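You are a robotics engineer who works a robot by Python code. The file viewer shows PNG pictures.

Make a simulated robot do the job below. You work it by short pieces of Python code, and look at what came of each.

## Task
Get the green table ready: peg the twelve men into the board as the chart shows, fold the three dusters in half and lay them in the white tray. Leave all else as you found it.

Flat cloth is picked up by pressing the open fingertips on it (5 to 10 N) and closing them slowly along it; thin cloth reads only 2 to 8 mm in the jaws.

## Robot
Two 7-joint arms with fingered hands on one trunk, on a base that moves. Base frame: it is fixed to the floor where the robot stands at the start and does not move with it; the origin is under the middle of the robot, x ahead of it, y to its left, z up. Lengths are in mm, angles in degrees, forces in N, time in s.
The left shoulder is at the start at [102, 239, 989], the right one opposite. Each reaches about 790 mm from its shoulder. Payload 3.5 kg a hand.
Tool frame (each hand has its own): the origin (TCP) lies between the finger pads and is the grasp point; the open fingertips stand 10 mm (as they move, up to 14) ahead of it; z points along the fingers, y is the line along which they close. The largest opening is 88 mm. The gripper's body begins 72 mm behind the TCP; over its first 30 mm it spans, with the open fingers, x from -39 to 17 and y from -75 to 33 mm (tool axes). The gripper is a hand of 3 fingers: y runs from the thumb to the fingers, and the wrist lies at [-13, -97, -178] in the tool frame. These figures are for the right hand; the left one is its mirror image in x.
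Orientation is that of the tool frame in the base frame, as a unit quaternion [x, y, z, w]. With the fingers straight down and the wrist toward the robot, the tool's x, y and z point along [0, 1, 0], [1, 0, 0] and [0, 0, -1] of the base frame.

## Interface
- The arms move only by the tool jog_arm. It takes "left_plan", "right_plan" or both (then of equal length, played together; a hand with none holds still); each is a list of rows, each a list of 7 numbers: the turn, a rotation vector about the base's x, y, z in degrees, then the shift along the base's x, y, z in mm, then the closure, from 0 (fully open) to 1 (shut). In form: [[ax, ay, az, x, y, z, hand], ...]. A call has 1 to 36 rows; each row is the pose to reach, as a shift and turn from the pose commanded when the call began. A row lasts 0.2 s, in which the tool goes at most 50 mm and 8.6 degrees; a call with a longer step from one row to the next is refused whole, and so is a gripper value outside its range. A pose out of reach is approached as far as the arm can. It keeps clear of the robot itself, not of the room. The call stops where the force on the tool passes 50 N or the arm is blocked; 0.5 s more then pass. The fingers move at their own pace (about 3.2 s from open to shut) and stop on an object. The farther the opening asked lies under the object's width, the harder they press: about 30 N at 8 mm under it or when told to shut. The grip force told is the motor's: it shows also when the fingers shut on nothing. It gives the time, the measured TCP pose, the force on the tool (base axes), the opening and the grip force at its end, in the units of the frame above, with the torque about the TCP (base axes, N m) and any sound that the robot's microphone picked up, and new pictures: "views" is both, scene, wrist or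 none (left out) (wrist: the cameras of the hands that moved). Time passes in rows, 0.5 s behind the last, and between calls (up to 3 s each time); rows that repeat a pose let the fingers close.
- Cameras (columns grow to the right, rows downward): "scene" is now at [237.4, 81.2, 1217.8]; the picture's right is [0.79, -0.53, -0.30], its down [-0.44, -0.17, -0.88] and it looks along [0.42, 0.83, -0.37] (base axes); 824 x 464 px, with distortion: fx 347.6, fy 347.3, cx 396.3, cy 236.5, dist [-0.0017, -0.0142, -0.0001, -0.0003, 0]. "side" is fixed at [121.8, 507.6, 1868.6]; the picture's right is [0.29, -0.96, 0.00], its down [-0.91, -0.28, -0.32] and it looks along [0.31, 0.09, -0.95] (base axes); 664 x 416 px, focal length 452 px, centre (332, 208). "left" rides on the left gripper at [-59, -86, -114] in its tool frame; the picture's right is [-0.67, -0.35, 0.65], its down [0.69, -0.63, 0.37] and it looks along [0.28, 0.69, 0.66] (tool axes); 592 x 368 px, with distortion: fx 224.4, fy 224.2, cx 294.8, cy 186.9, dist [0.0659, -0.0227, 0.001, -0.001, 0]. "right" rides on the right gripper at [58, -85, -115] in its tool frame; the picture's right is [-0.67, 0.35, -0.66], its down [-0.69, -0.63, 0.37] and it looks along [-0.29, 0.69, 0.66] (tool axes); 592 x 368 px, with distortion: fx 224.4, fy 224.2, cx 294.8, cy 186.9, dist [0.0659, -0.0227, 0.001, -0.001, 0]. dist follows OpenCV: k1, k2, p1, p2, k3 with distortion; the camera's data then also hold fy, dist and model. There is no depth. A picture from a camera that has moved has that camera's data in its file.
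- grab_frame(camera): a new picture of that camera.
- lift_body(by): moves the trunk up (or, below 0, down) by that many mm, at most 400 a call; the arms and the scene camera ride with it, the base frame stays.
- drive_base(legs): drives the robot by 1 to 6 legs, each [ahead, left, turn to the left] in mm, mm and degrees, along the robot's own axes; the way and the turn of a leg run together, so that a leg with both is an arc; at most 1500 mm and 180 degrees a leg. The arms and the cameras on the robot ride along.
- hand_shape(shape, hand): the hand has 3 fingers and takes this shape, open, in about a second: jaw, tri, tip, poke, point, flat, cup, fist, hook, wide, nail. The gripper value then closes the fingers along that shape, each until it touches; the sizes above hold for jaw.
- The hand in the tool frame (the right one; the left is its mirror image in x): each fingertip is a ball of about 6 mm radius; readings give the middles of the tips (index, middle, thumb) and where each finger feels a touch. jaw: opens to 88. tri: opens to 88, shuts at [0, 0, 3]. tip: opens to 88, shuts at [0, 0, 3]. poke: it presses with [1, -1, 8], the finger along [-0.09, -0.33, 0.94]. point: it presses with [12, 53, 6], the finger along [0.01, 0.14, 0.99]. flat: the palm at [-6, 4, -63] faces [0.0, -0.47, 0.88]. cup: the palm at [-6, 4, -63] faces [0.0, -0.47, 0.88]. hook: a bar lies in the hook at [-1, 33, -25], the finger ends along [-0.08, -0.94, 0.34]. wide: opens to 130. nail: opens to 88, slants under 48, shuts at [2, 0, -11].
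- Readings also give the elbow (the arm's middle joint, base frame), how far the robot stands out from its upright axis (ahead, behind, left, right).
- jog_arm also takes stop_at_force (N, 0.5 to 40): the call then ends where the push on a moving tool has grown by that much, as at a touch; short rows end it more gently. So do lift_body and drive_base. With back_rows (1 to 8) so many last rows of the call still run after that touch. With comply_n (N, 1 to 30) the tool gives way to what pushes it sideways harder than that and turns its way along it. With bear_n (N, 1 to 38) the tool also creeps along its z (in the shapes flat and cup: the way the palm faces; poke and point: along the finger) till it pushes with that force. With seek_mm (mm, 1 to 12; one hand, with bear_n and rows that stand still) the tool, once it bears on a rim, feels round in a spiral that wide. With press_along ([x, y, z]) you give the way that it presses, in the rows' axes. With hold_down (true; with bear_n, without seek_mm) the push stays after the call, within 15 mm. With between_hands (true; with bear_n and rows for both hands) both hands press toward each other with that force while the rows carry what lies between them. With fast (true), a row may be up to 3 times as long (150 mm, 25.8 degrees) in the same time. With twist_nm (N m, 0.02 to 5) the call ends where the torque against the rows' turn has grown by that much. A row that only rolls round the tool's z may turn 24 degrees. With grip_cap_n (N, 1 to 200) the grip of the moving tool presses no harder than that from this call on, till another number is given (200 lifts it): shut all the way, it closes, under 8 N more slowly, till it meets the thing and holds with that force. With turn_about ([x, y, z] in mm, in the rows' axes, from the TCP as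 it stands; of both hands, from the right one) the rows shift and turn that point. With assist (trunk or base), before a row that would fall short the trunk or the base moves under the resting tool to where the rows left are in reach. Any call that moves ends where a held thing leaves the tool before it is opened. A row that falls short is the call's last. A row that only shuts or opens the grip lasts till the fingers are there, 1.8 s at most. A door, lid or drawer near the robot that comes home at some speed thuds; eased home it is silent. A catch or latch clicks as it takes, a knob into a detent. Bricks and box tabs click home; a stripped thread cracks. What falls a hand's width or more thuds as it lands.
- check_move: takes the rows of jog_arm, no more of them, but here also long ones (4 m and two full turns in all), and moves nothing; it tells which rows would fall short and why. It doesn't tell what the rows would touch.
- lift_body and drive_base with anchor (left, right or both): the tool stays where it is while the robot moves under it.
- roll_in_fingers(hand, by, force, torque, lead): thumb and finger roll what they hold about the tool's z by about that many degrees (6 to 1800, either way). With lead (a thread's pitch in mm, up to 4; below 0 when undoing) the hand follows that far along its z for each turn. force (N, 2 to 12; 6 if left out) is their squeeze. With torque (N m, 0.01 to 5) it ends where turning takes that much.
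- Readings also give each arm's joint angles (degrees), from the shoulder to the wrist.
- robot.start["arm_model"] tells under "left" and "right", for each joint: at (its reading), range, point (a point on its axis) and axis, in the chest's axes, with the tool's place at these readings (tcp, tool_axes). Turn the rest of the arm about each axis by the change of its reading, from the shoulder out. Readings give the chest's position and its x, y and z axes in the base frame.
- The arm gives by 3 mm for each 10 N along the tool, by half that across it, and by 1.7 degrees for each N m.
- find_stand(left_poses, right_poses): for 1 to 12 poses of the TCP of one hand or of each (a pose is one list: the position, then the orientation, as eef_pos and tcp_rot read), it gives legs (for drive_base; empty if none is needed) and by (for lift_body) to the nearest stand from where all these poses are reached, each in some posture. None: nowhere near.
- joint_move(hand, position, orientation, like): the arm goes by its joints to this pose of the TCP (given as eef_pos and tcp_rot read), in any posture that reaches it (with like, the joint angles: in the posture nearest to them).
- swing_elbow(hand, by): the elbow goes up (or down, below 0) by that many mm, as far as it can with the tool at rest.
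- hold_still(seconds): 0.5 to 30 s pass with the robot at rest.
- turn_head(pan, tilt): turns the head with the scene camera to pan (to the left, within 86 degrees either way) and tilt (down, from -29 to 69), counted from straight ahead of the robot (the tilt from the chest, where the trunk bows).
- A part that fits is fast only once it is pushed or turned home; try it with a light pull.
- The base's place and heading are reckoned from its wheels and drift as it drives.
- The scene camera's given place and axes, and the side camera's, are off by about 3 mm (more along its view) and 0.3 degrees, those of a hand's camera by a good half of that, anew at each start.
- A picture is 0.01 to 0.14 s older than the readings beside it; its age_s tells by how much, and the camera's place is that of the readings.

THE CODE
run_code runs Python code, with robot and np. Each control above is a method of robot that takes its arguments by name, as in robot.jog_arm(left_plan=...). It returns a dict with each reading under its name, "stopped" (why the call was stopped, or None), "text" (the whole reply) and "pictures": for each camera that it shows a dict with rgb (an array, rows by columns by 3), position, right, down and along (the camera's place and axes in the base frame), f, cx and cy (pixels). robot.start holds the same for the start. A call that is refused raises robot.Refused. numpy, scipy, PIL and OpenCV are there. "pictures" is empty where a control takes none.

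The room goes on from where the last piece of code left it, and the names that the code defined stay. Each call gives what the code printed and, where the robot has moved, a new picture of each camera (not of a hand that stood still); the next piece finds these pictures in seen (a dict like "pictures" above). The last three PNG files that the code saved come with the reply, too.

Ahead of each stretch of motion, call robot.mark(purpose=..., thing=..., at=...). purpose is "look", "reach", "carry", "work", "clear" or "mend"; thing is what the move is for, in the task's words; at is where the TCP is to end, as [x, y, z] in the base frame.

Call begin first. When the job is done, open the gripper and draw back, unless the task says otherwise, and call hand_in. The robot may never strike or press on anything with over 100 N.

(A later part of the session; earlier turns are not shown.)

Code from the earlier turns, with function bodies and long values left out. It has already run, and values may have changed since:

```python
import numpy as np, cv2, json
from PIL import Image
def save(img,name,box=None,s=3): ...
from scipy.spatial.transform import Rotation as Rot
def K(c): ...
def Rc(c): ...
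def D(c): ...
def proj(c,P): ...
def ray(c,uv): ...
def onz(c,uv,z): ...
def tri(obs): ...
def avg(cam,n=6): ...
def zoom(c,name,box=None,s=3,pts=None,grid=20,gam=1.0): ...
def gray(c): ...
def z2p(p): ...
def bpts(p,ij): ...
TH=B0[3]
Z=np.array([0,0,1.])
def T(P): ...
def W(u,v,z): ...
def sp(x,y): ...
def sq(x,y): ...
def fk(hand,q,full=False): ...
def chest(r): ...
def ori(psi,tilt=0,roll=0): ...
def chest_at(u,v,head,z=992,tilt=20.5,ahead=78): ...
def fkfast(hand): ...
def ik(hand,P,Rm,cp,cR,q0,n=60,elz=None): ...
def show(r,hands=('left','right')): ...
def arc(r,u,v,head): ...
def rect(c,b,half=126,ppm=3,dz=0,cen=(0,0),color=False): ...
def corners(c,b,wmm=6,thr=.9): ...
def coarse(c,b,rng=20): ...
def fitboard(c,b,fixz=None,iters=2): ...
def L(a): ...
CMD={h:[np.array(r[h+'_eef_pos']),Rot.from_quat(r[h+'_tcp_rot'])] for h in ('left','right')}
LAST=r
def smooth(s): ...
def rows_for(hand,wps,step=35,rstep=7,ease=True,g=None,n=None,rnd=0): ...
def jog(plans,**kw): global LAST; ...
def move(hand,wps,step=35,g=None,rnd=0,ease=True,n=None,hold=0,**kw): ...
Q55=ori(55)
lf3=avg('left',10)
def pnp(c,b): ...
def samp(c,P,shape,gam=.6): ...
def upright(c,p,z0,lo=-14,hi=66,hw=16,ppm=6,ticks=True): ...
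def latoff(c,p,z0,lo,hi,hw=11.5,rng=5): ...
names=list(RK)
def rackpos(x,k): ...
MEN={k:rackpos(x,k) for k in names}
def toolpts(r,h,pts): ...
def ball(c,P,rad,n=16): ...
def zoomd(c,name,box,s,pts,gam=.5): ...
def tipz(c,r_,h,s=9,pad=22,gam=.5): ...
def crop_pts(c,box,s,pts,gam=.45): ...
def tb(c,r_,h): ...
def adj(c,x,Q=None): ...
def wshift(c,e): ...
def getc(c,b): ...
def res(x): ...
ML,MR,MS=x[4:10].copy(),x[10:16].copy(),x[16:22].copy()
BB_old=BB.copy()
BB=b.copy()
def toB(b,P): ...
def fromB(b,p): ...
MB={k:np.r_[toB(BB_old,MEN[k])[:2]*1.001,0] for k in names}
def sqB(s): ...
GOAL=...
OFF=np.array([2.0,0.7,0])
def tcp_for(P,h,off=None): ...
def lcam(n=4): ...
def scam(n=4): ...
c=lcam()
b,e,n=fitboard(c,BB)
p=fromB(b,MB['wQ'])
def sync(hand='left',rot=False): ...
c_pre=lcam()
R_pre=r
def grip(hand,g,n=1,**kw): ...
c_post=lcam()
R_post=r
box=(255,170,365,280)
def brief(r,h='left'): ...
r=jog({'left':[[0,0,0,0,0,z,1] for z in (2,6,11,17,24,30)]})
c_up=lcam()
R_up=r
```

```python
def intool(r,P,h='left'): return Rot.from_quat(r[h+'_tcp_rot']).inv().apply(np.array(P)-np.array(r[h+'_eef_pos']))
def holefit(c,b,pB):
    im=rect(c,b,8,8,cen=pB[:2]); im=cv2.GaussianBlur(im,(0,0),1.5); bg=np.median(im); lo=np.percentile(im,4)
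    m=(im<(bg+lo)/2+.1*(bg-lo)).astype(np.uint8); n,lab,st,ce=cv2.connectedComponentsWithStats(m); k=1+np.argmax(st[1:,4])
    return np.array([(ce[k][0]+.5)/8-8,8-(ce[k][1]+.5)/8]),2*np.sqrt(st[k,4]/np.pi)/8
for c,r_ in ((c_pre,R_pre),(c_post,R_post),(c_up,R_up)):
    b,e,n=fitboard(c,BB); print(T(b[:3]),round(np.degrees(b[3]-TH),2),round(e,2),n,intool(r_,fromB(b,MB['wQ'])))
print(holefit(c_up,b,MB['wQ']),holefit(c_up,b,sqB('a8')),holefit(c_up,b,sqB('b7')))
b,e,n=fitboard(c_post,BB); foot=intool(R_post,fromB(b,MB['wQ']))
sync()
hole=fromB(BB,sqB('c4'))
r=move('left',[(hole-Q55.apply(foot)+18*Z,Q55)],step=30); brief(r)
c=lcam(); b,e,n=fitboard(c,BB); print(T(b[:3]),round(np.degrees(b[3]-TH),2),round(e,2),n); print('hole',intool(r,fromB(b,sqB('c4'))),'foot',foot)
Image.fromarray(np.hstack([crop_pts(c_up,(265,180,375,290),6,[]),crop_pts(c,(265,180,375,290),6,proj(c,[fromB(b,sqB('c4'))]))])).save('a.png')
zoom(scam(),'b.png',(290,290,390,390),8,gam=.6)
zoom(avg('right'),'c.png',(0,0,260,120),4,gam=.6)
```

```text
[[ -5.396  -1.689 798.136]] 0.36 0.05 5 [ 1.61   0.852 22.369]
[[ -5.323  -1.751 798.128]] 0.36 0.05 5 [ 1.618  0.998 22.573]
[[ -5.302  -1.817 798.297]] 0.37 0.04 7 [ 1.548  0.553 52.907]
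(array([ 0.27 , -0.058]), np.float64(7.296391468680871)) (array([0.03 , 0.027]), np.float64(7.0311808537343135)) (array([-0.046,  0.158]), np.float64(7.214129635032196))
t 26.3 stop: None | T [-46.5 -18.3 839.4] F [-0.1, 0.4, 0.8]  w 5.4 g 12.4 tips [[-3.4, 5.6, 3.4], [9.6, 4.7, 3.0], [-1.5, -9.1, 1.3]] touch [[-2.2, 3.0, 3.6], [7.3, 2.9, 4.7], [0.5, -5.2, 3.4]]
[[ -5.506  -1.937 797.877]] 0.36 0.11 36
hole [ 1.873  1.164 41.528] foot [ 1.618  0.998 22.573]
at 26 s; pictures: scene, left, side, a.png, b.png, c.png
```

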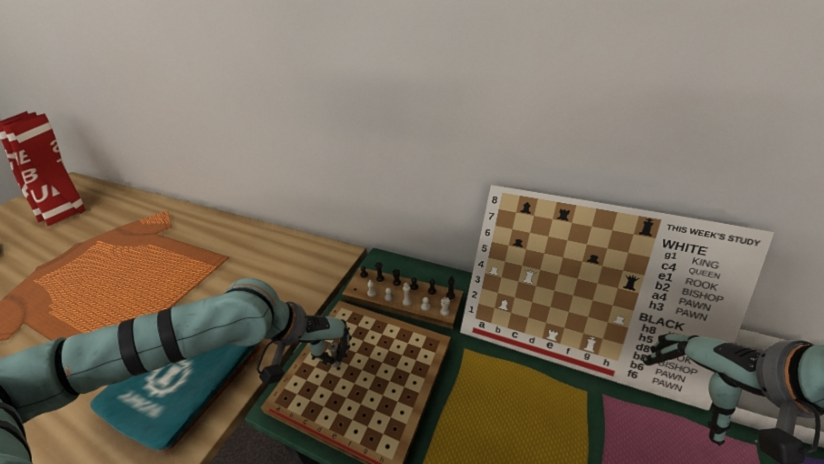

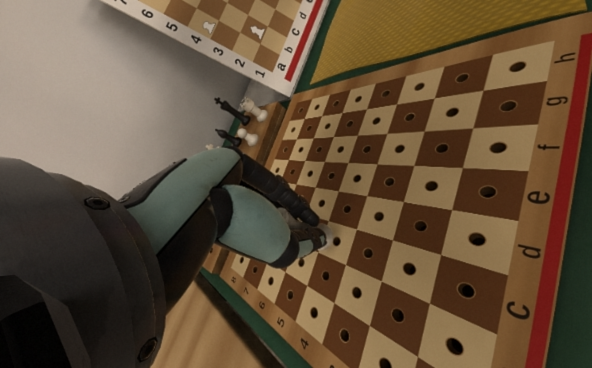

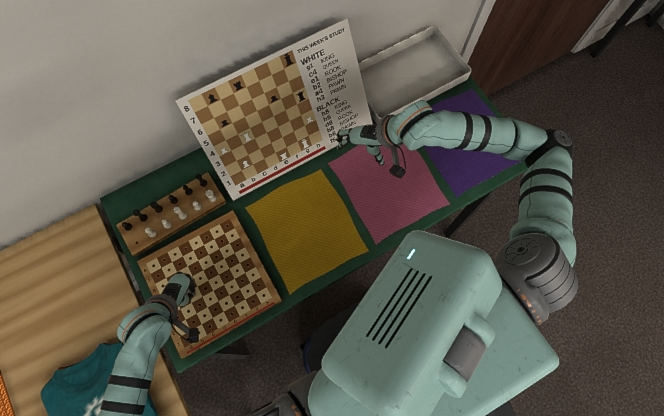

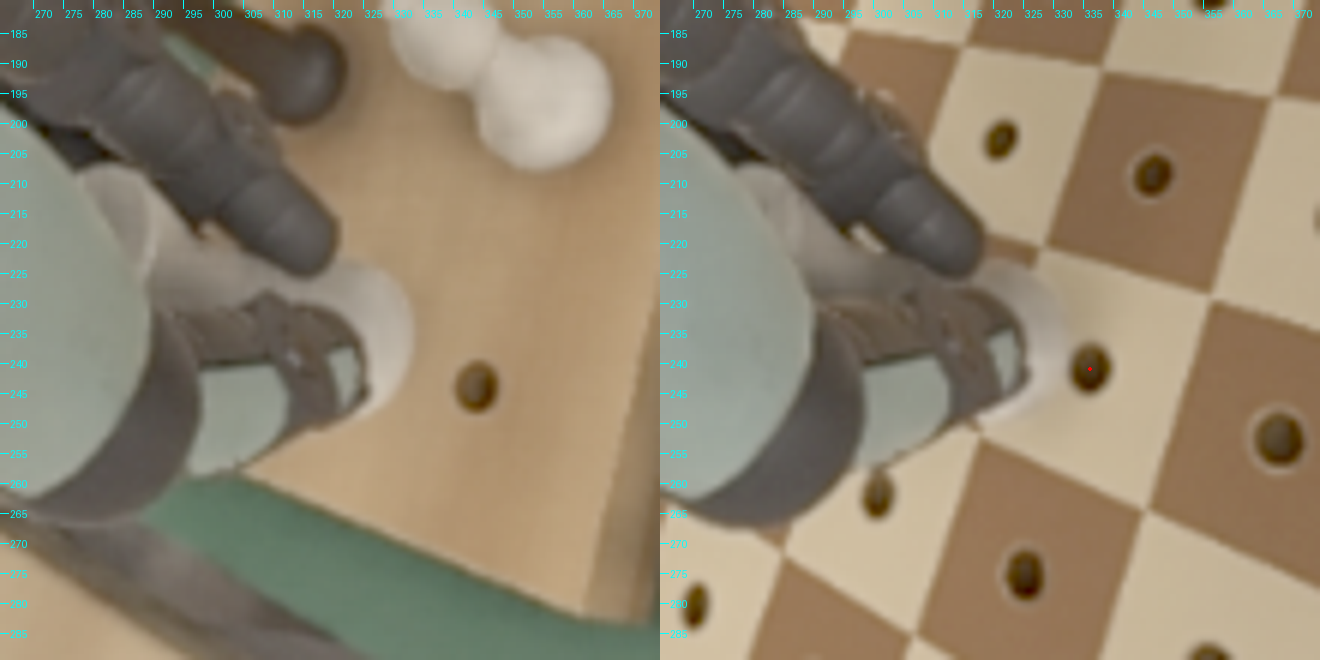

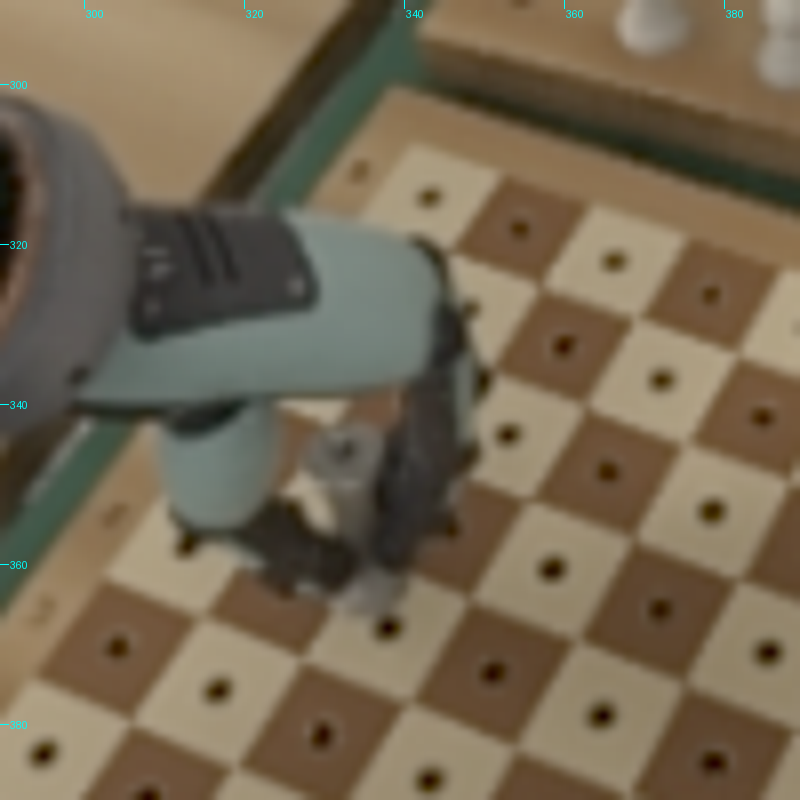

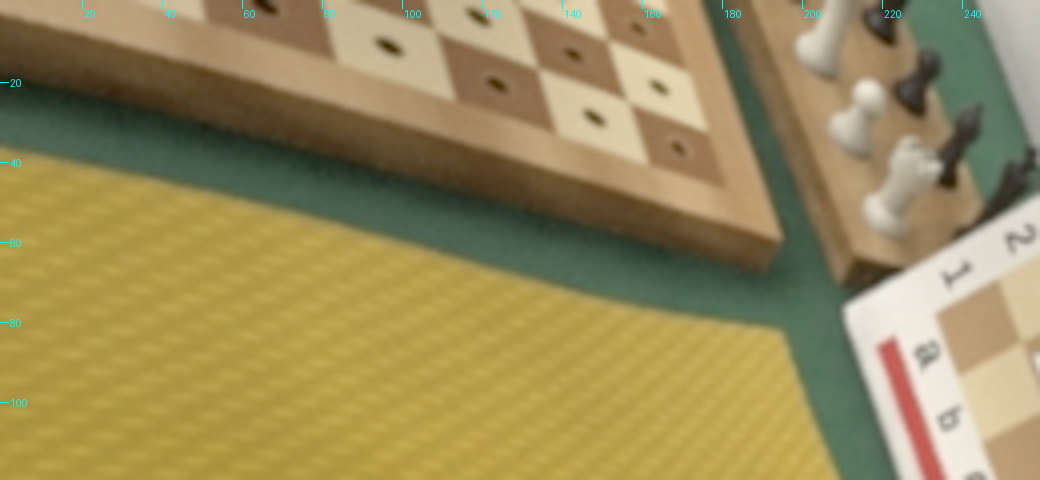

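```python
sync(); hole=fromB(b,sqB('c4')); f2=foot+[.4,.3,0]
tgt=hole-Q55.apply(f2); print(T(tgt))
r=move('left',[(tgt+11*Z,Q55),(tgt-3*Z,Q55)],step=4,ease=False,stop_at_force=6); brief(r)
c2=lcam(); b2,e,n=fitboard(c2,BB); print(T(b2[:3]),round(np.degrees(b2[3]-TH),2),round(e,2),n); print('hole',intool(r,fromB(b2,sqB('c4'))),'foot',foot)
Image.fromarray(np.hstack([crop_pts(c_post,(265,180,375,290),6,[]),crop_pts(c2,(265,180,375,290),6,proj(c2,[fromB(b2,sqB('c4'))]))])).save('a.png')
zoom(scam(),'b.png',(290,300,390,400),8,gam=.6)
```

```text
[[-46.509 -18.424 820.451]]
t 28.5 stop: stopped in row 6 (left hand): the force on the tool changed by as much as was asked; the commanded pose now lies on the row's line, as far along as the tool got | T [-45.6 -18.1 820. ] F [0.4, -1.5, 3.3]  w 4.1 g 12.2 tips [[-5.3, 4.2, 2.6], [10.1, 6.0, 3.5], [0.4, -10.9, 2.3]] touch [[-2.3, 2.0, 2.6], [6.9, 3.0, 3.4], [1.6, -6.7, 2.3]]
[[ -5.554  -1.804 797.944]] 0.38 0.09 35
hole [ 2.596  0.549 22.064] foot [ 1.618  0.998 22.573]
at 28 s; pictures: scene, left, side, a.png, b.png
```

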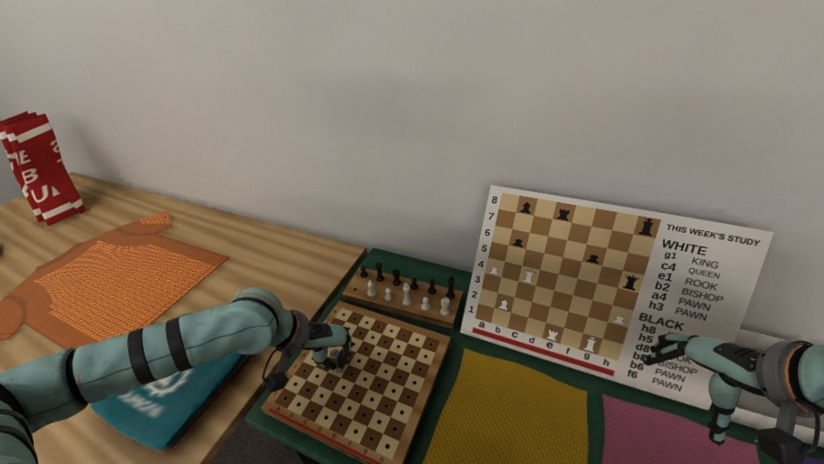

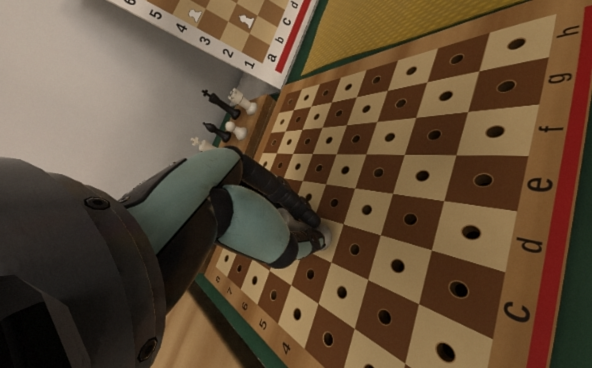

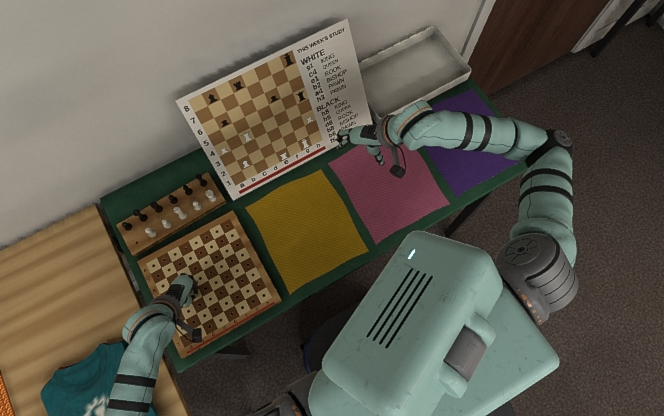

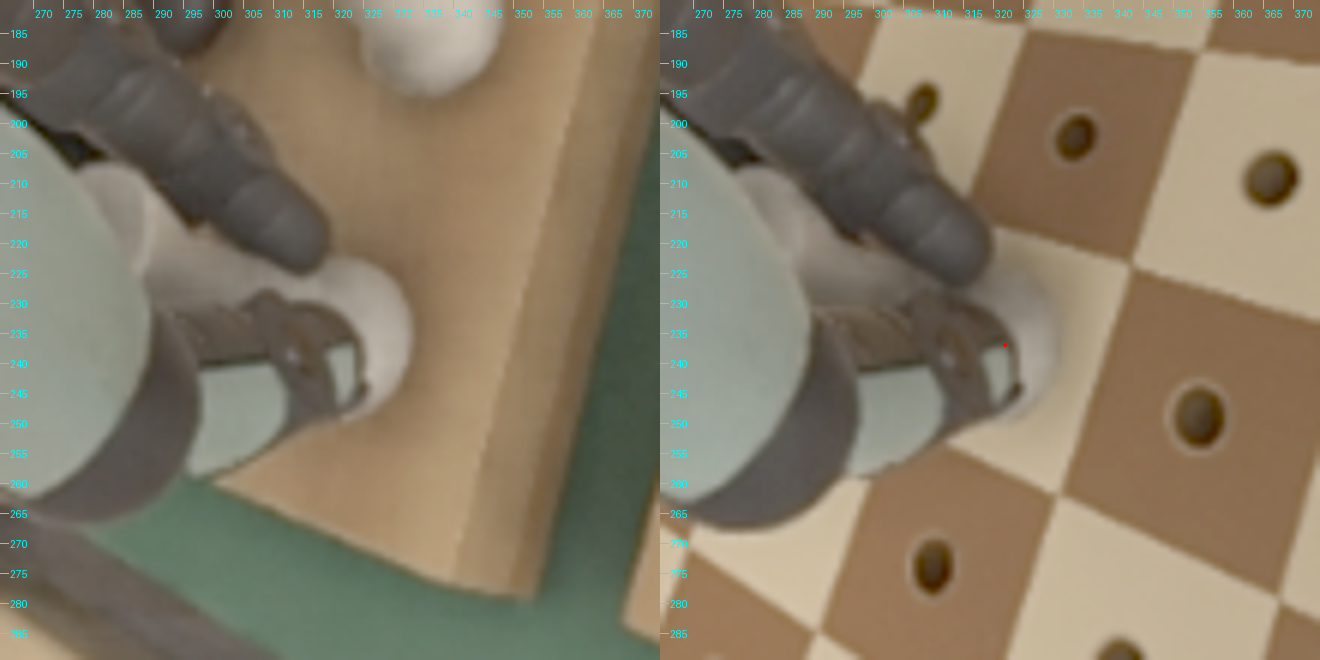

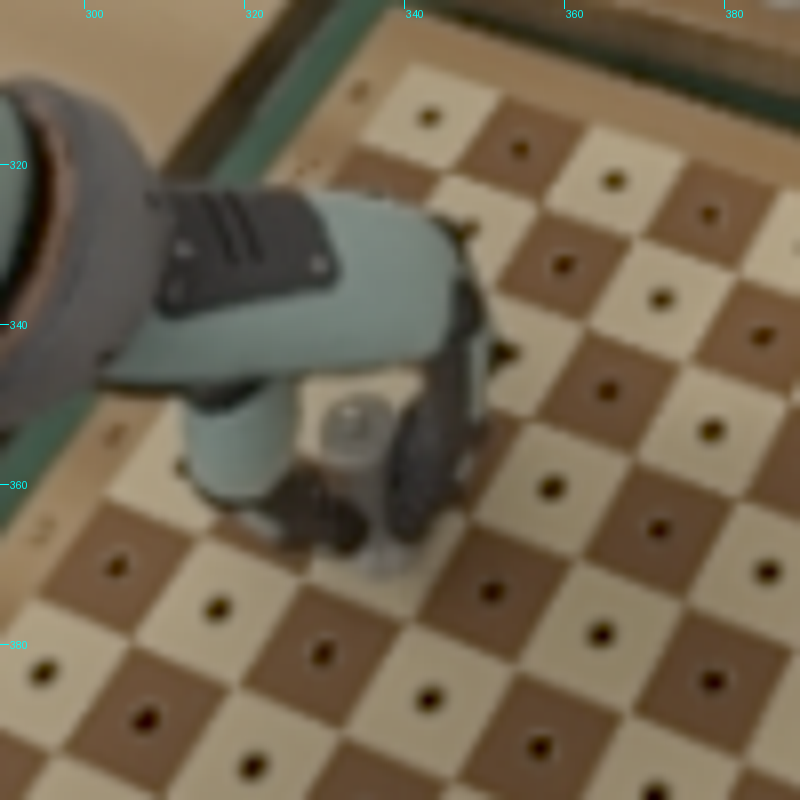

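```python
robot.mark(purpose='work',thing='press the white queen home in c4',at=L(tgt))
r=jog({'left':[[0,0,0,0,0,0,1]]*4},bear_n=10); brief(r); print(r['text'][:200])
c3=lcam(); b3,e,n=fitboard(c3,BB); print(T(b3[:3]),round(np.degrees(b3[3]-TH),2),round(e,2),n); print('hole',intool(r,fromB(b3,sqB('c4'))),'foot',foot)
def circ(b,pB,rad,h=0,n=24):
    t=np.linspace(0,2*np.pi,n,endpoint=False); return fromB(b,pB)+np.c_[rad*np.cos(t),rad*np.sin(t),h+0*t]
bp,_,_=fitboard(c_post,BB)
bx=(300,210,345,260)
Image.fromarray(np.hstack([crop_pts(c_post,bx,10,proj(c_post,circ(bp,MB['wQ'],9.5)),.8),crop_pts(c2,bx,10,proj(c2,circ(b2,sqB('c4'),9.5)),.8),crop_pts(c3,bx,10,proj(c3,circ(b3,sqB('c4'),9.5)),.8)])).save('a.png')
```

```text
t 29.4 stop: None | T [-45.5 -18.  819.1] F [2.0, -3.5, 9.4] [1.44, -2.93, 7.28] w 4.4 g 12.5 tips [[-5.3, 4.2, 2.6], [10.1, 6.0, 3.5], [0.4, -10.9, 2.3]] touch [[-2.7, 2.3, 2.0], [6.9, 3.6, 4.8], [1.0, -6.4, 2.6]]
time: 29.4
left_eef_pos: [163.9, 861.0, 819.1]
left_tcp_rot: [0.627, 0.779, 0.002, -0.001]
left_contact_force: [2.0, -3.5, 9.4]
left_mean force: [1.44, -2.93, 7.28]
left_moment: [0.44, 0.34, 0.14]
lef
[[ -5.564  -1.734 798.012]] 0.4 0.1 35
hole [ 2.631  0.462 21.1  ] foot [ 1.618  0.998 22.573]
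at 29 s; pictures: scene, side, a.png
```

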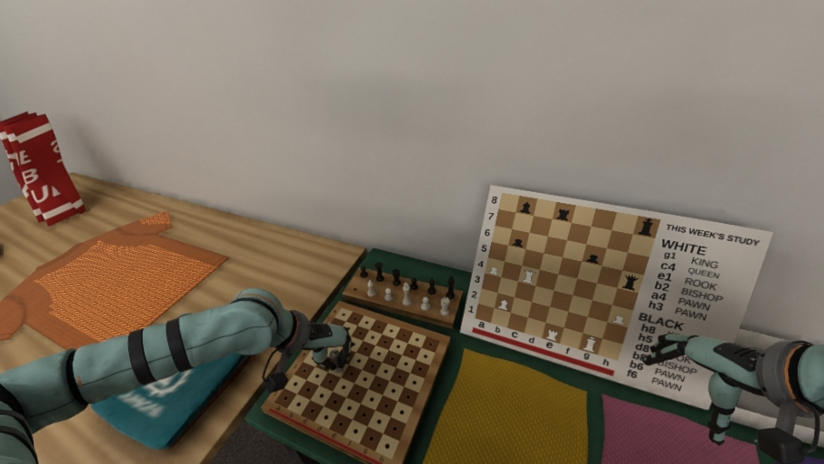

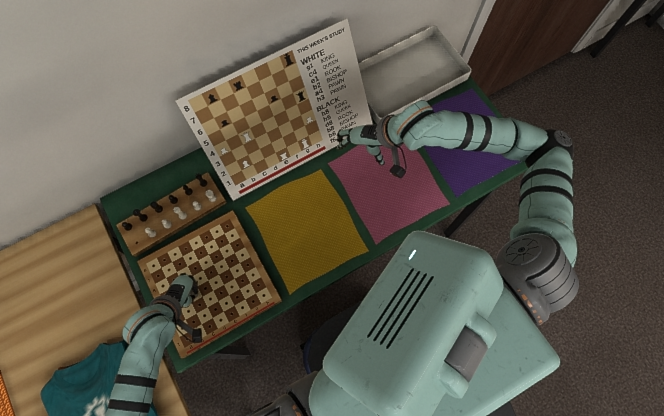

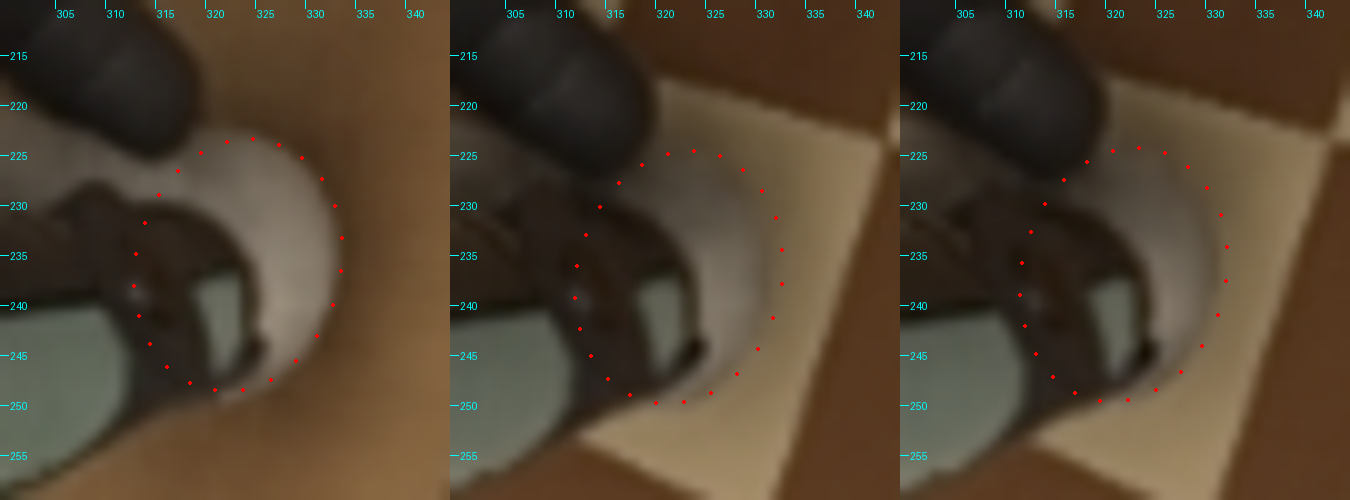

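```python
r=jog({'left':[[0,0,0,0,0,0,1]]*5},bear_n=16); brief(r)
c4=lcam(); b4,e,n=fitboard(c4,BB); print(T(b4[:3]),round(np.degrees(b4[3]-TH),2),round(e,2),n); print('hole',intool(r,fromB(b4,sqB('c4'))),'foot',foot)
g_=robot.grab_frame(camera='left'); print(g_['text'][:600])
Image.fromarray(np.hstack([crop_pts(c2,bx,10,proj(c2,circ(b2,sqB('c4'),9.5)),.8),crop_pts(c3,bx,10,proj(c3,circ(b3,sqB('c4'),9.5)),.8),crop_pts(c4,bx,10,proj(c4,circ(b4,sqB('c4'),9.5)),.8)])).save('a.png')
```

```text
t 30.6 stop: None | T [-45.2 -17.6 818.2] F [-0.3, -2.7, 15.9] [0.31, -2.3, 13.87] w 4.8 g 11.3 tips [[-5.3, 4.2, 2.6], [9.7, 4.9, 2.2], [0.4, -10.9, 2.3]] touch [[-1.7, 1.2, 2.7], [6.1, 3.5, 5.7], [0.5, -7.2, 2.0]]
[[ -5.69   -1.857 797.936]] 0.39 0.1 35
hole [ 2.652 -0.249 20.278] foot [ 1.618  0.998 22.573]
taken
at 31 s; pictures: scene, side, a.png
```

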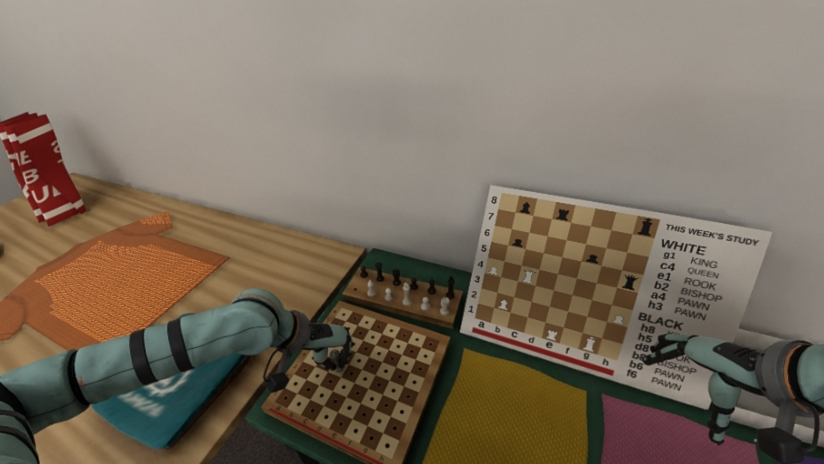

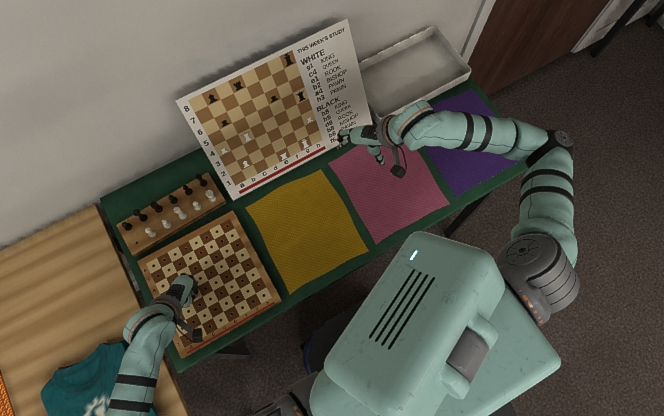

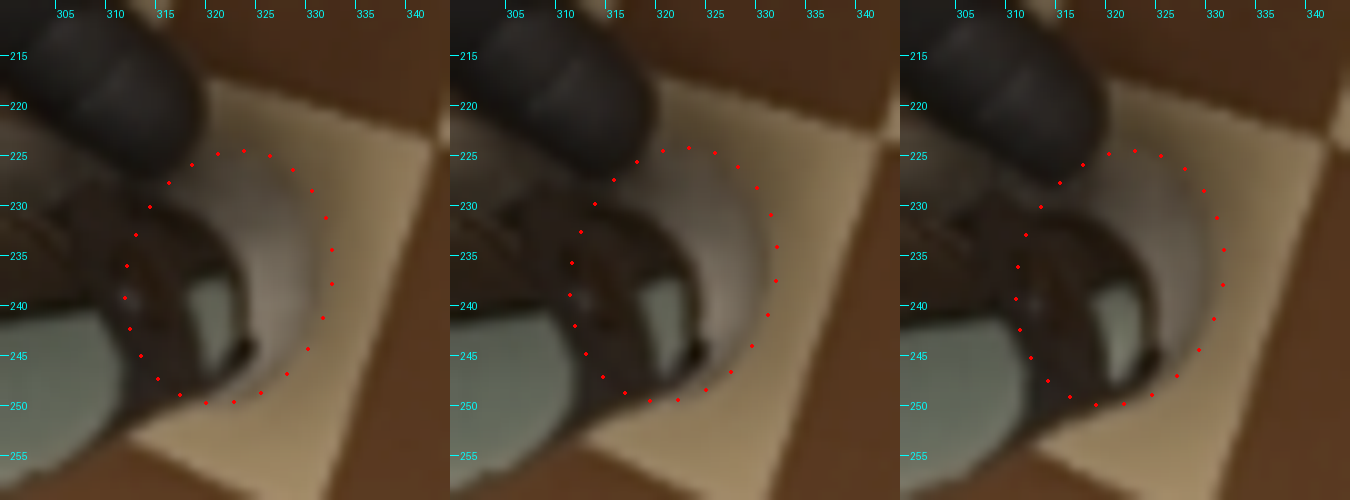

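```python
robot.mark(purpose='work',thing='light pull on the white queen to check the fit',at=L(tgt+3*Z))
r=jog({'left':[[0,0,0,0,0,z,1] for z in (2,4,5.5,6.5,6.5,6.5)]}); brief(r)
c5=lcam(); b5,e,n=fitboard(c5,BB); print(T(b5[:3]),round(np.degrees(b5[3]-TH),2),round(e,2),n); print('hole',intool(r,fromB(b5,sqB('c4'))),'foot',foot)
Image.fromarray(np.hstack([crop_pts(c4,bx,10,proj(c4,circ(b4,sqB('c4'),9.5)),.8),crop_pts(c5,bx,10,proj(c5,circ(b5,sqB('c4'),9.5)),.8)])).save('a.png')
```

```text
t 31.9 stop: None | T [-45.7 -17.8 819.5] F [1.5, -1.6, 4.3] [1.35, -1.66, 4.32] w 4.8 g 11.9 tips [[-5.3, 4.2, 2.6], [10.3, 6.1, 3.5], [0.4, -10.9, 2.3]] touch [[-1.5, 2.2, 2.7], [6.6, 2.6, 4.4], [1.0, -6.6, 1.2]]
[[ -5.59   -1.907 797.988]] 0.38 0.11 35
hole [ 2.294  0.281 21.519] foot [ 1.618  0.998 22.573]
at 32 s; pictures: scene, side, a.png
```

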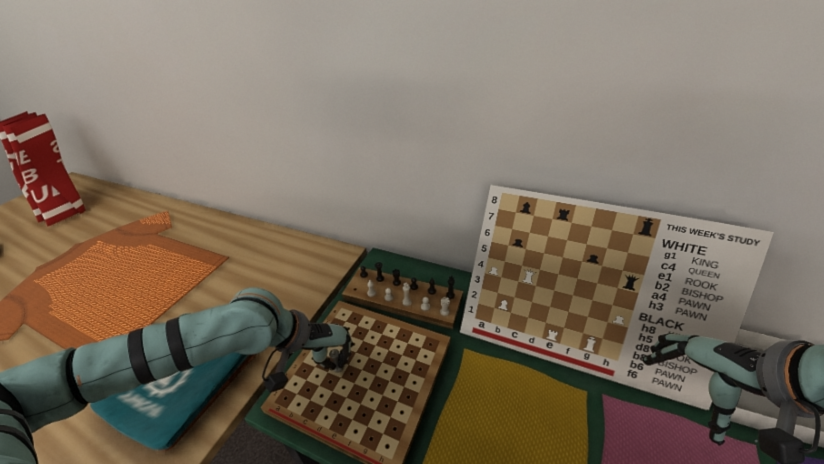

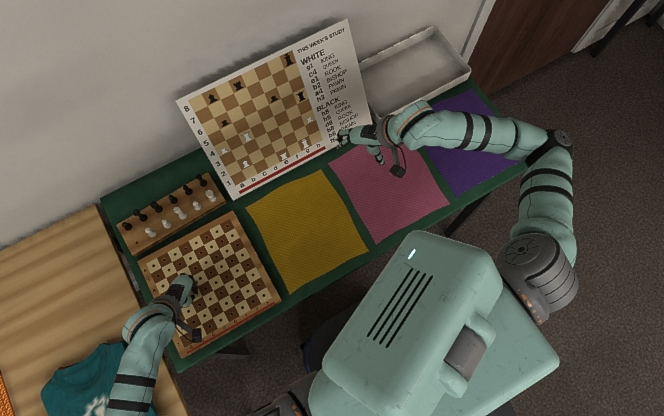

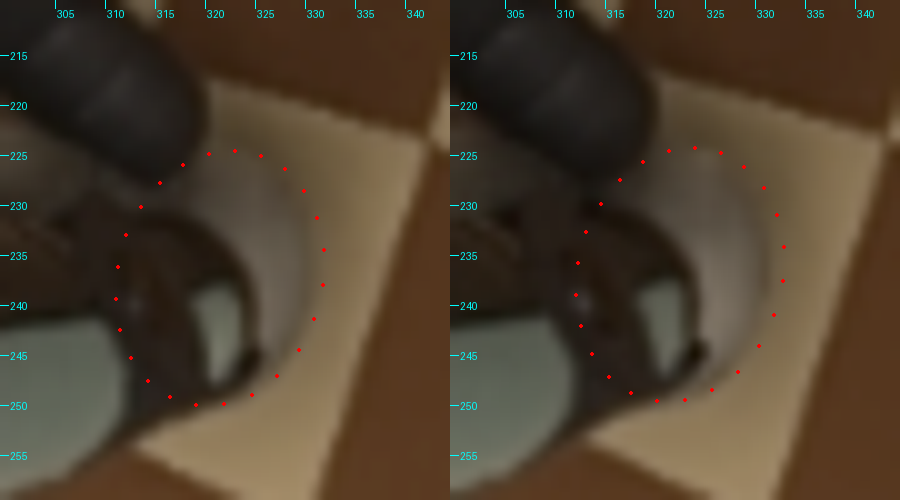

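```python
r=jog({'left':[[0,0,0,0,0,z,1] for z in (2,4,4,4)]}); brief(r)
c6=lcam(); b6,e,n=fitboard(c6,BB); print(T(b6[:3]),round(np.degrees(b6[3]-TH),2),round(e,2),n); print('hole',intool(r,fromB(b6,sqB('c4'))),'foot',foot)
Image.fromarray(np.hstack([crop_pts(c5,bx,10,proj(c5,circ(b5,sqB('c4'),9.5)),.8),crop_pts(c6,bx,10,proj(c6,circ(b6,sqB('c4'),9.5)),.8)])).save('a.png')
```

```text
t 32.8 stop: None | T [-46.  -18.  822.6] F [0.8, -0.9, 0.8] [0.81, -0.9, 0.76] w 4.8 g 12.0 tips [[-5.3, 4.2, 2.6], [8.9, 5.4, 3.1], [1.0, -10.5, 0.3]] touch [[-2.4, 2.0, 2.5], [7.6, 4.5, 4.4], [1.7, -6.6, 2.4]]
[[ -5.721  -1.753 797.909]] 0.39 0.08 35
hole [ 2.422  0.757 24.694] foot [ 1.618  0.998 22.573]
at 33 s; pictures: scene, left, side, a.png
```

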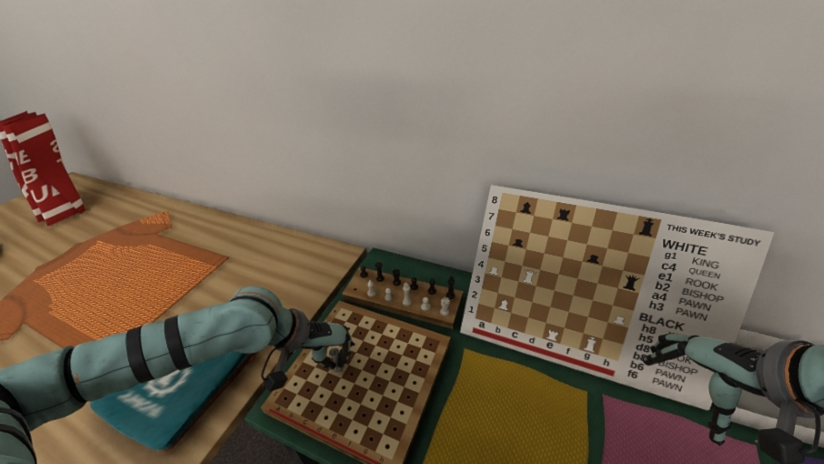

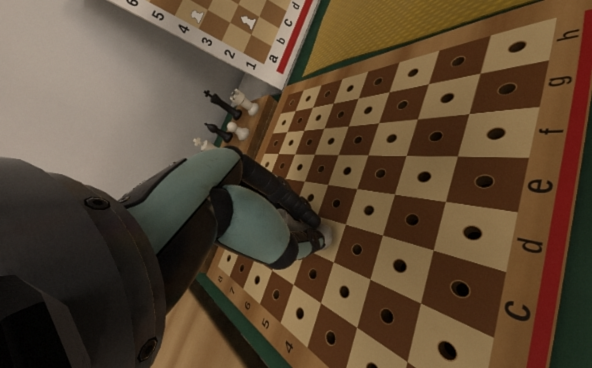

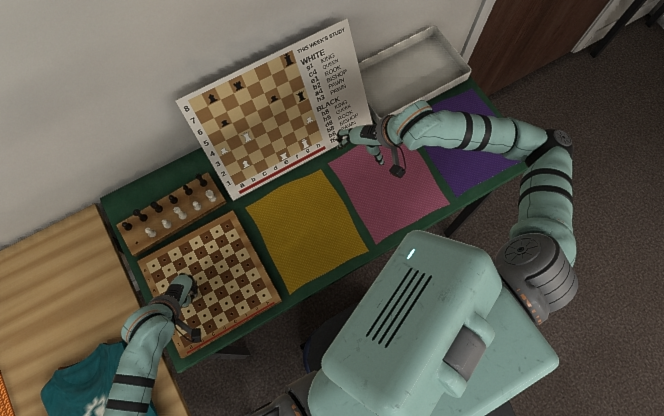

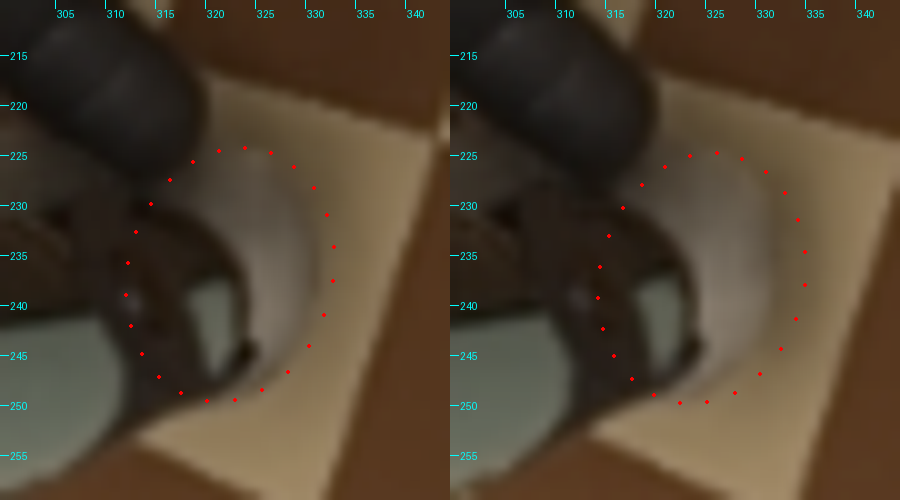

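```python
robot.mark(purpose='carry',thing='seat the white queen in c4',at=L(tgt))
r=jog({'left':[[0,0,0,0,0,z,1] for z in (-2,-4)]}); brief(r)
robot.mark(purpose='clear',thing='white queen',at=L(tgt+48*Z))
GO=0.66
r=jog({'left':[[0,0,0,0,0,0,GO]]+[[0,0,0,0,0,z,GO] for z in (8,24,40,50)]}); brief(r)
c7=lcam(); b7,e,n=fitboard(c7,BB); print(T(b7[:3]),round(np.degrees(b7[3]-TH),2),round(e,2),n); print('hole',intool(r,fromB(b7,sqB('c4'))))
s7=scam(); bs,e,n=fitboard(s7,BB)
pq=fromB(b7,sqB('c4')); 
Image.fromarray(np.hstack([upright(c7,pq,pq[2]),upright(c,fromB(b,sqB('c4')),pq[2]),upright(s7,fromB(bs,sqB('c4')),bs[2]),upright(adj(lf3,ML),fromB(BB,MB['wQ']),BB[2])])).save('a.png')
zoomd(c7,'b.png',(250,150,400,300),6,np.vstack([proj(c7,[pq+Z*h for h in (0,10,20,30,45)]),proj(c7,circ(b7,sqB('c4'),9.5))]))
```

```text
t 33.7 stop: None | T [-45.7 -18.1 819.6] F [0.7, -0.7, 4.7]  w 4.8 g 12.0 tips [[-5.3, 4.2, 2.6], [8.9, 5.4, 3.1], [1.0, -10.5, 0.3]] touch [[-1.8, 2.0, 2.8], [6.1, 4.0, 5.2], [1.3, -6.2, 2.2]]
t 36.2 stop: None | T [-46.  -18.3 868.8] F [2.0, -0.5, 0.7]  w 31.6 g 0.0 tips [[-4.6, 20.2, 2.9], [9.9, 20.0, 2.8], [0.2, -22.6, 1.8]] touch None
[[ -5.387  -2.035 797.913]] 0.35 0.09 36
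hole [ 2.089  1.029 70.889]
at 36 s; pictures: scene, left, side, a.png, b.png
```

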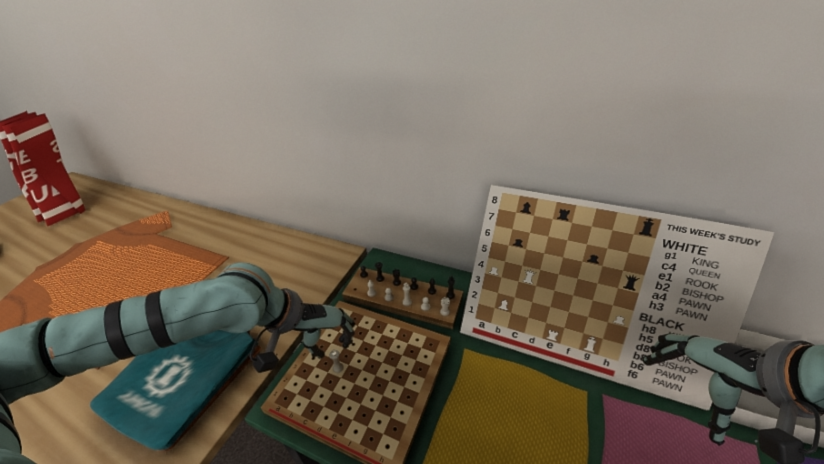

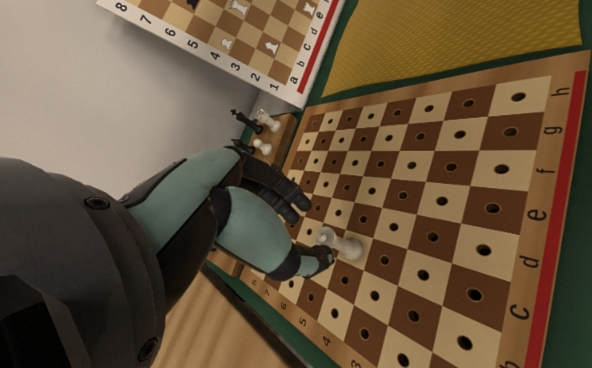

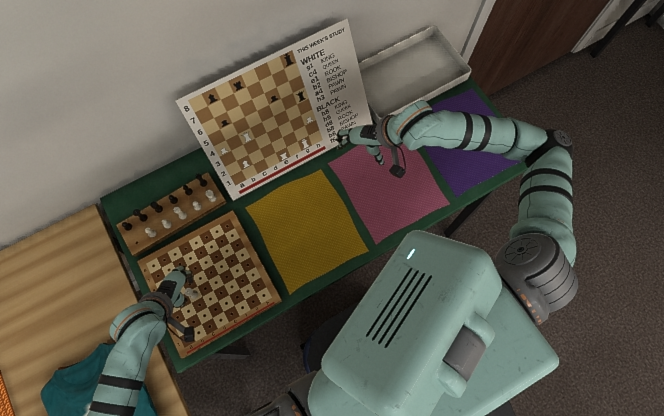

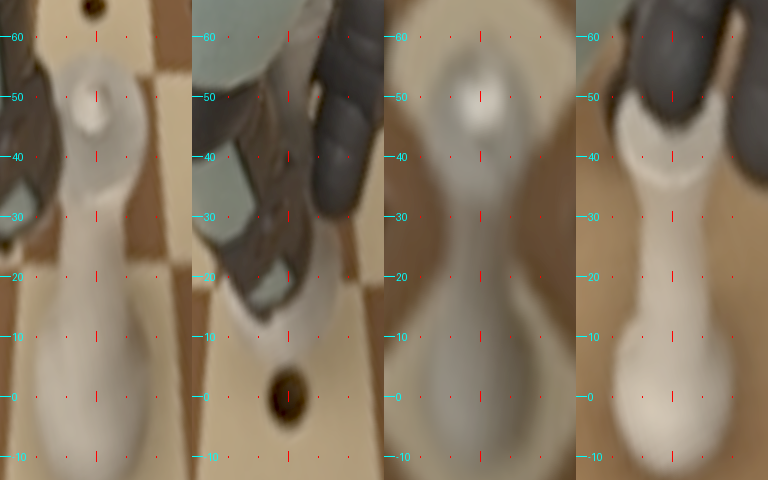

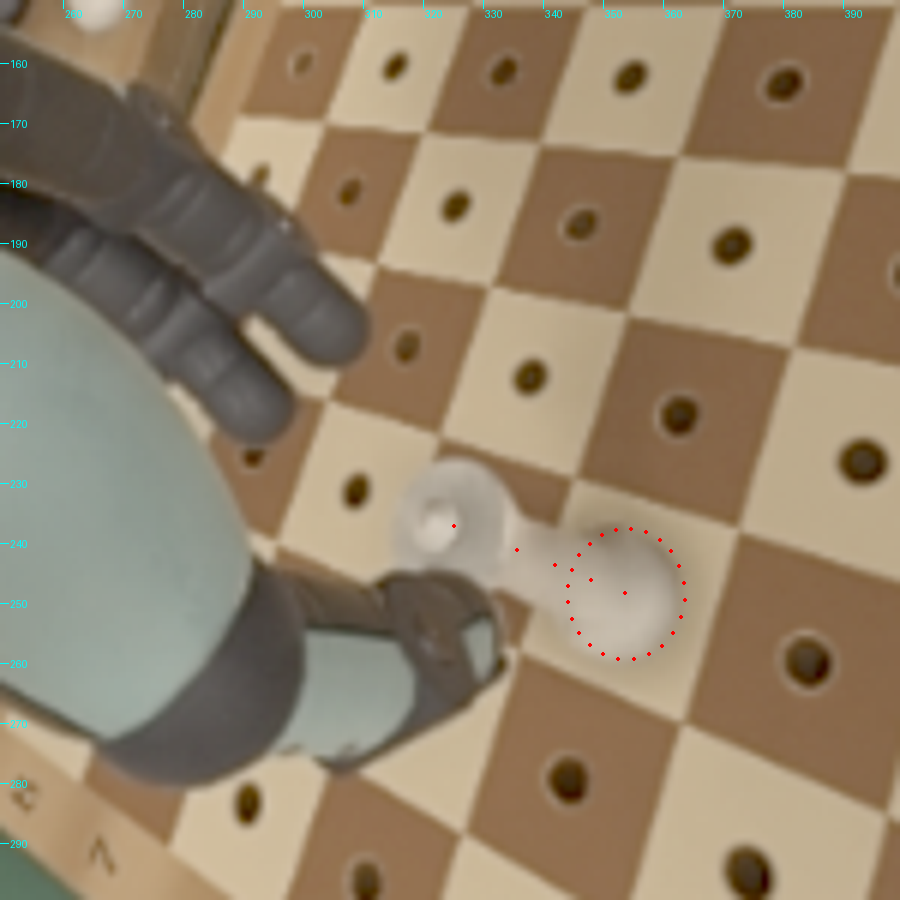

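```python
TOP={'K':60,'Q':50,'R':39,'B':44,'P':30}; HG={'K':23,'Q':23,'R':19.5,'B':20,'P':18}
NM={'K':'king','Q':'queen','R':'rook','B':'bishop','P':'pawn'}
def nm(k): return ('white ' if k[0]=='w' else 'black ')+NM[k[1]]
WHERE={k:MB[k].copy() for k in names}; WHERE['wQ']=sqB('c4')
BB=np.array([*W(-5.45,-1.85,0)[:2],798.05,TH+np.radians(.37),28.])
OFF=np.array([2.3,.5,0])
def segd(p,a,b):
    t=np.clip((p-a)@(b-a)/max((b-a)@(b-a),1e-9),0,1); return np.linalg.norm(p-a-t*(b-a))
def tops(a,b,rad,skip=()):
    return max([0]+[TOP[k[1]] for k in names if k not in skip and segd(fromB(BB,WHERE[k])[:2],a[:2],b[:2])<rad])
ST={}
def stack(ims): return Image.fromarray(np.hstack(ims))
def reach(k,release=False):
    """(let go,) rise, go over and down round the man's stem"""
    sync(); a=CMD['left'][0].copy(); p=fromB(BB,MB[k]); t=tcp_for(p,HG[k[1]])
    zt=max(BB[2]+tops(a,t,52)+30,a[2])
    wps=[(np.r_[a[:2],zt],Q55),(np.r_[t[:2],zt],Q55),(t+.4*Z,Q55)]
    robot.mark(purpose='reach',thing=nm(k),at=L(t))
    r=move('left',wps if zt>a[2]+1 else wps[1:],step=30,rnd=18,g=GO); brief(r)
    c=lcam(3); b,e,n=fitboard(c,BB); f=intool(r,fromB(b,MB[k])); print('  man in tool',f.round(1),'board',T(b[:3])[0].round(1),n,'lat',round(latoff(c,fromB(b,MB[k]),b[2],-8,8)[0],1))
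    ST.update(k=k,c_pre=c,f=f,b=b); return f
def take(k):
    r=grip('left',1.0,1,grip_cap_n=10); brief(r)
    c=lcam(3); b,e,n=fitboard(c,BB); f=intool(r,fromB(b,MB[k])); ST.update(c_post=c,foot=f,b=b)
    return r.get('left_touch') is not None and r['left_grip_width']<12
def carry(k):
    sync(); a=CMD['left'][0].copy(); f=ST['foot'].copy(); f[:2]=.5*f[:2]+.5*OFF[:2]; ST['f2']=f
    hole=fromB(BB,sqB(GOAL[k])); t=hole-Q55.apply(f)
    zt=BB[2]+max(tops(a,t,32,(k,))+f[2]+22,tops(a,t,55,(k,))+22,f[2]+34)
    robot.mark(purpose='carry',thing=nm(k)+' to '+GOAL[k],at=L(t))
    p=[[0,0,0,0,0,3,1]]; CMD['left'][0]=a
    p+=rows_for('left',[(a+16*Z,Q55),(np.r_[a[:2],zt],Q55),(np.r_[t[:2],zt],Q55),(t+17*Z,Q55)],step=28,rnd=15,g=1.)
    r=jog({'left':p}); brief(r)
    c=lcam(3); b,e,n=fitboard(c,BB); h=intool(r,fromB(b,sqB(GOAL[k]))); print('  hole in tool',h.round(1),'foot',f.round(1),'board',T(b[:3])[0].round(1),n); ST.update(c_hov=c,b_hov=b)
    bx=(270,190,350,270); ft=lambda c_,r_,f_: proj(c_,circ(np.r_[toolpts(r_,'left',f_),0,28],np.zeros(3),9.5))
    stack([crop_pts(ST['c_pre'],bx,6,proj(ST['c_pre'],circ(ST['b'],MB[k],9.5)),.6),crop_pts(ST['c_post'],bx,6,proj(ST['c_post'],circ(ST['b'],MB[k],9.5)),.6),crop_pts(c,bx,6,ft(c,r,f),.6)]).save('a.png')
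    s=scam(3); uv=proj(s,r['left_eef_pos'])[0]; zoom(s,'b.png',(uv[0]-40,uv[1]-35,uv[0]+40,uv[1]+35),7,gam=.6,grid=0)
f=reach('wB')
if np.linalg.norm(f[:2]-OFF[:2])<1.8 and take('wB'): carry('wB')
```

```text
t 39.2 stop: None | T [-75.1 169.3 817.7] F [-0.3, -0.2, 1.2]  w 31.6 g 0.1 tips [[-4.6, 20.2, 2.9], [9.9, 20.0, 2.8], [0.2, -22.6, 1.8]] touch None
  man in tool [ 1.3  1.1 19.6] board [ -5.3  -1.7 798.1] 7 lat 1.0
t 41.3 stop: None | T [-75.1 169.8 818.2] F [0.5, 1.9, 2.1] [0.0, 0.34, 1.52] w 3.4 g 9.9 tips [[-4.9, 5.9, 2.5], [8.5, 4.4, 3.3], [-0.5, -11.5, 1.9]] touch [[-2.4, 3.4, 3.0], [5.8, 1.2, 10.3], [-1.2, -7.0, 3.4]]
t 45.4 stop: None | T [-73.5 -74.6 835.2] F [0.9, -1.0, 1.5]  w 3.7 g 7.1 tips [[-4.9, 5.9, 2.5], [9.4, 3.0, 3.0], [-0.5, -11.5, 1.9]] touch [[-3.3, 3.0, 2.9], [6.1, 0.4, 4.2], [-0.5, -5.8, 3.5]]
  hole in tool [ 2.8  1.1 37.2] foot [ 1.6  0.6 20.1] board [ -5.5  -1.9 798. ] 32
at 45 s; pictures: scene, left, side, a.png, b.png
```

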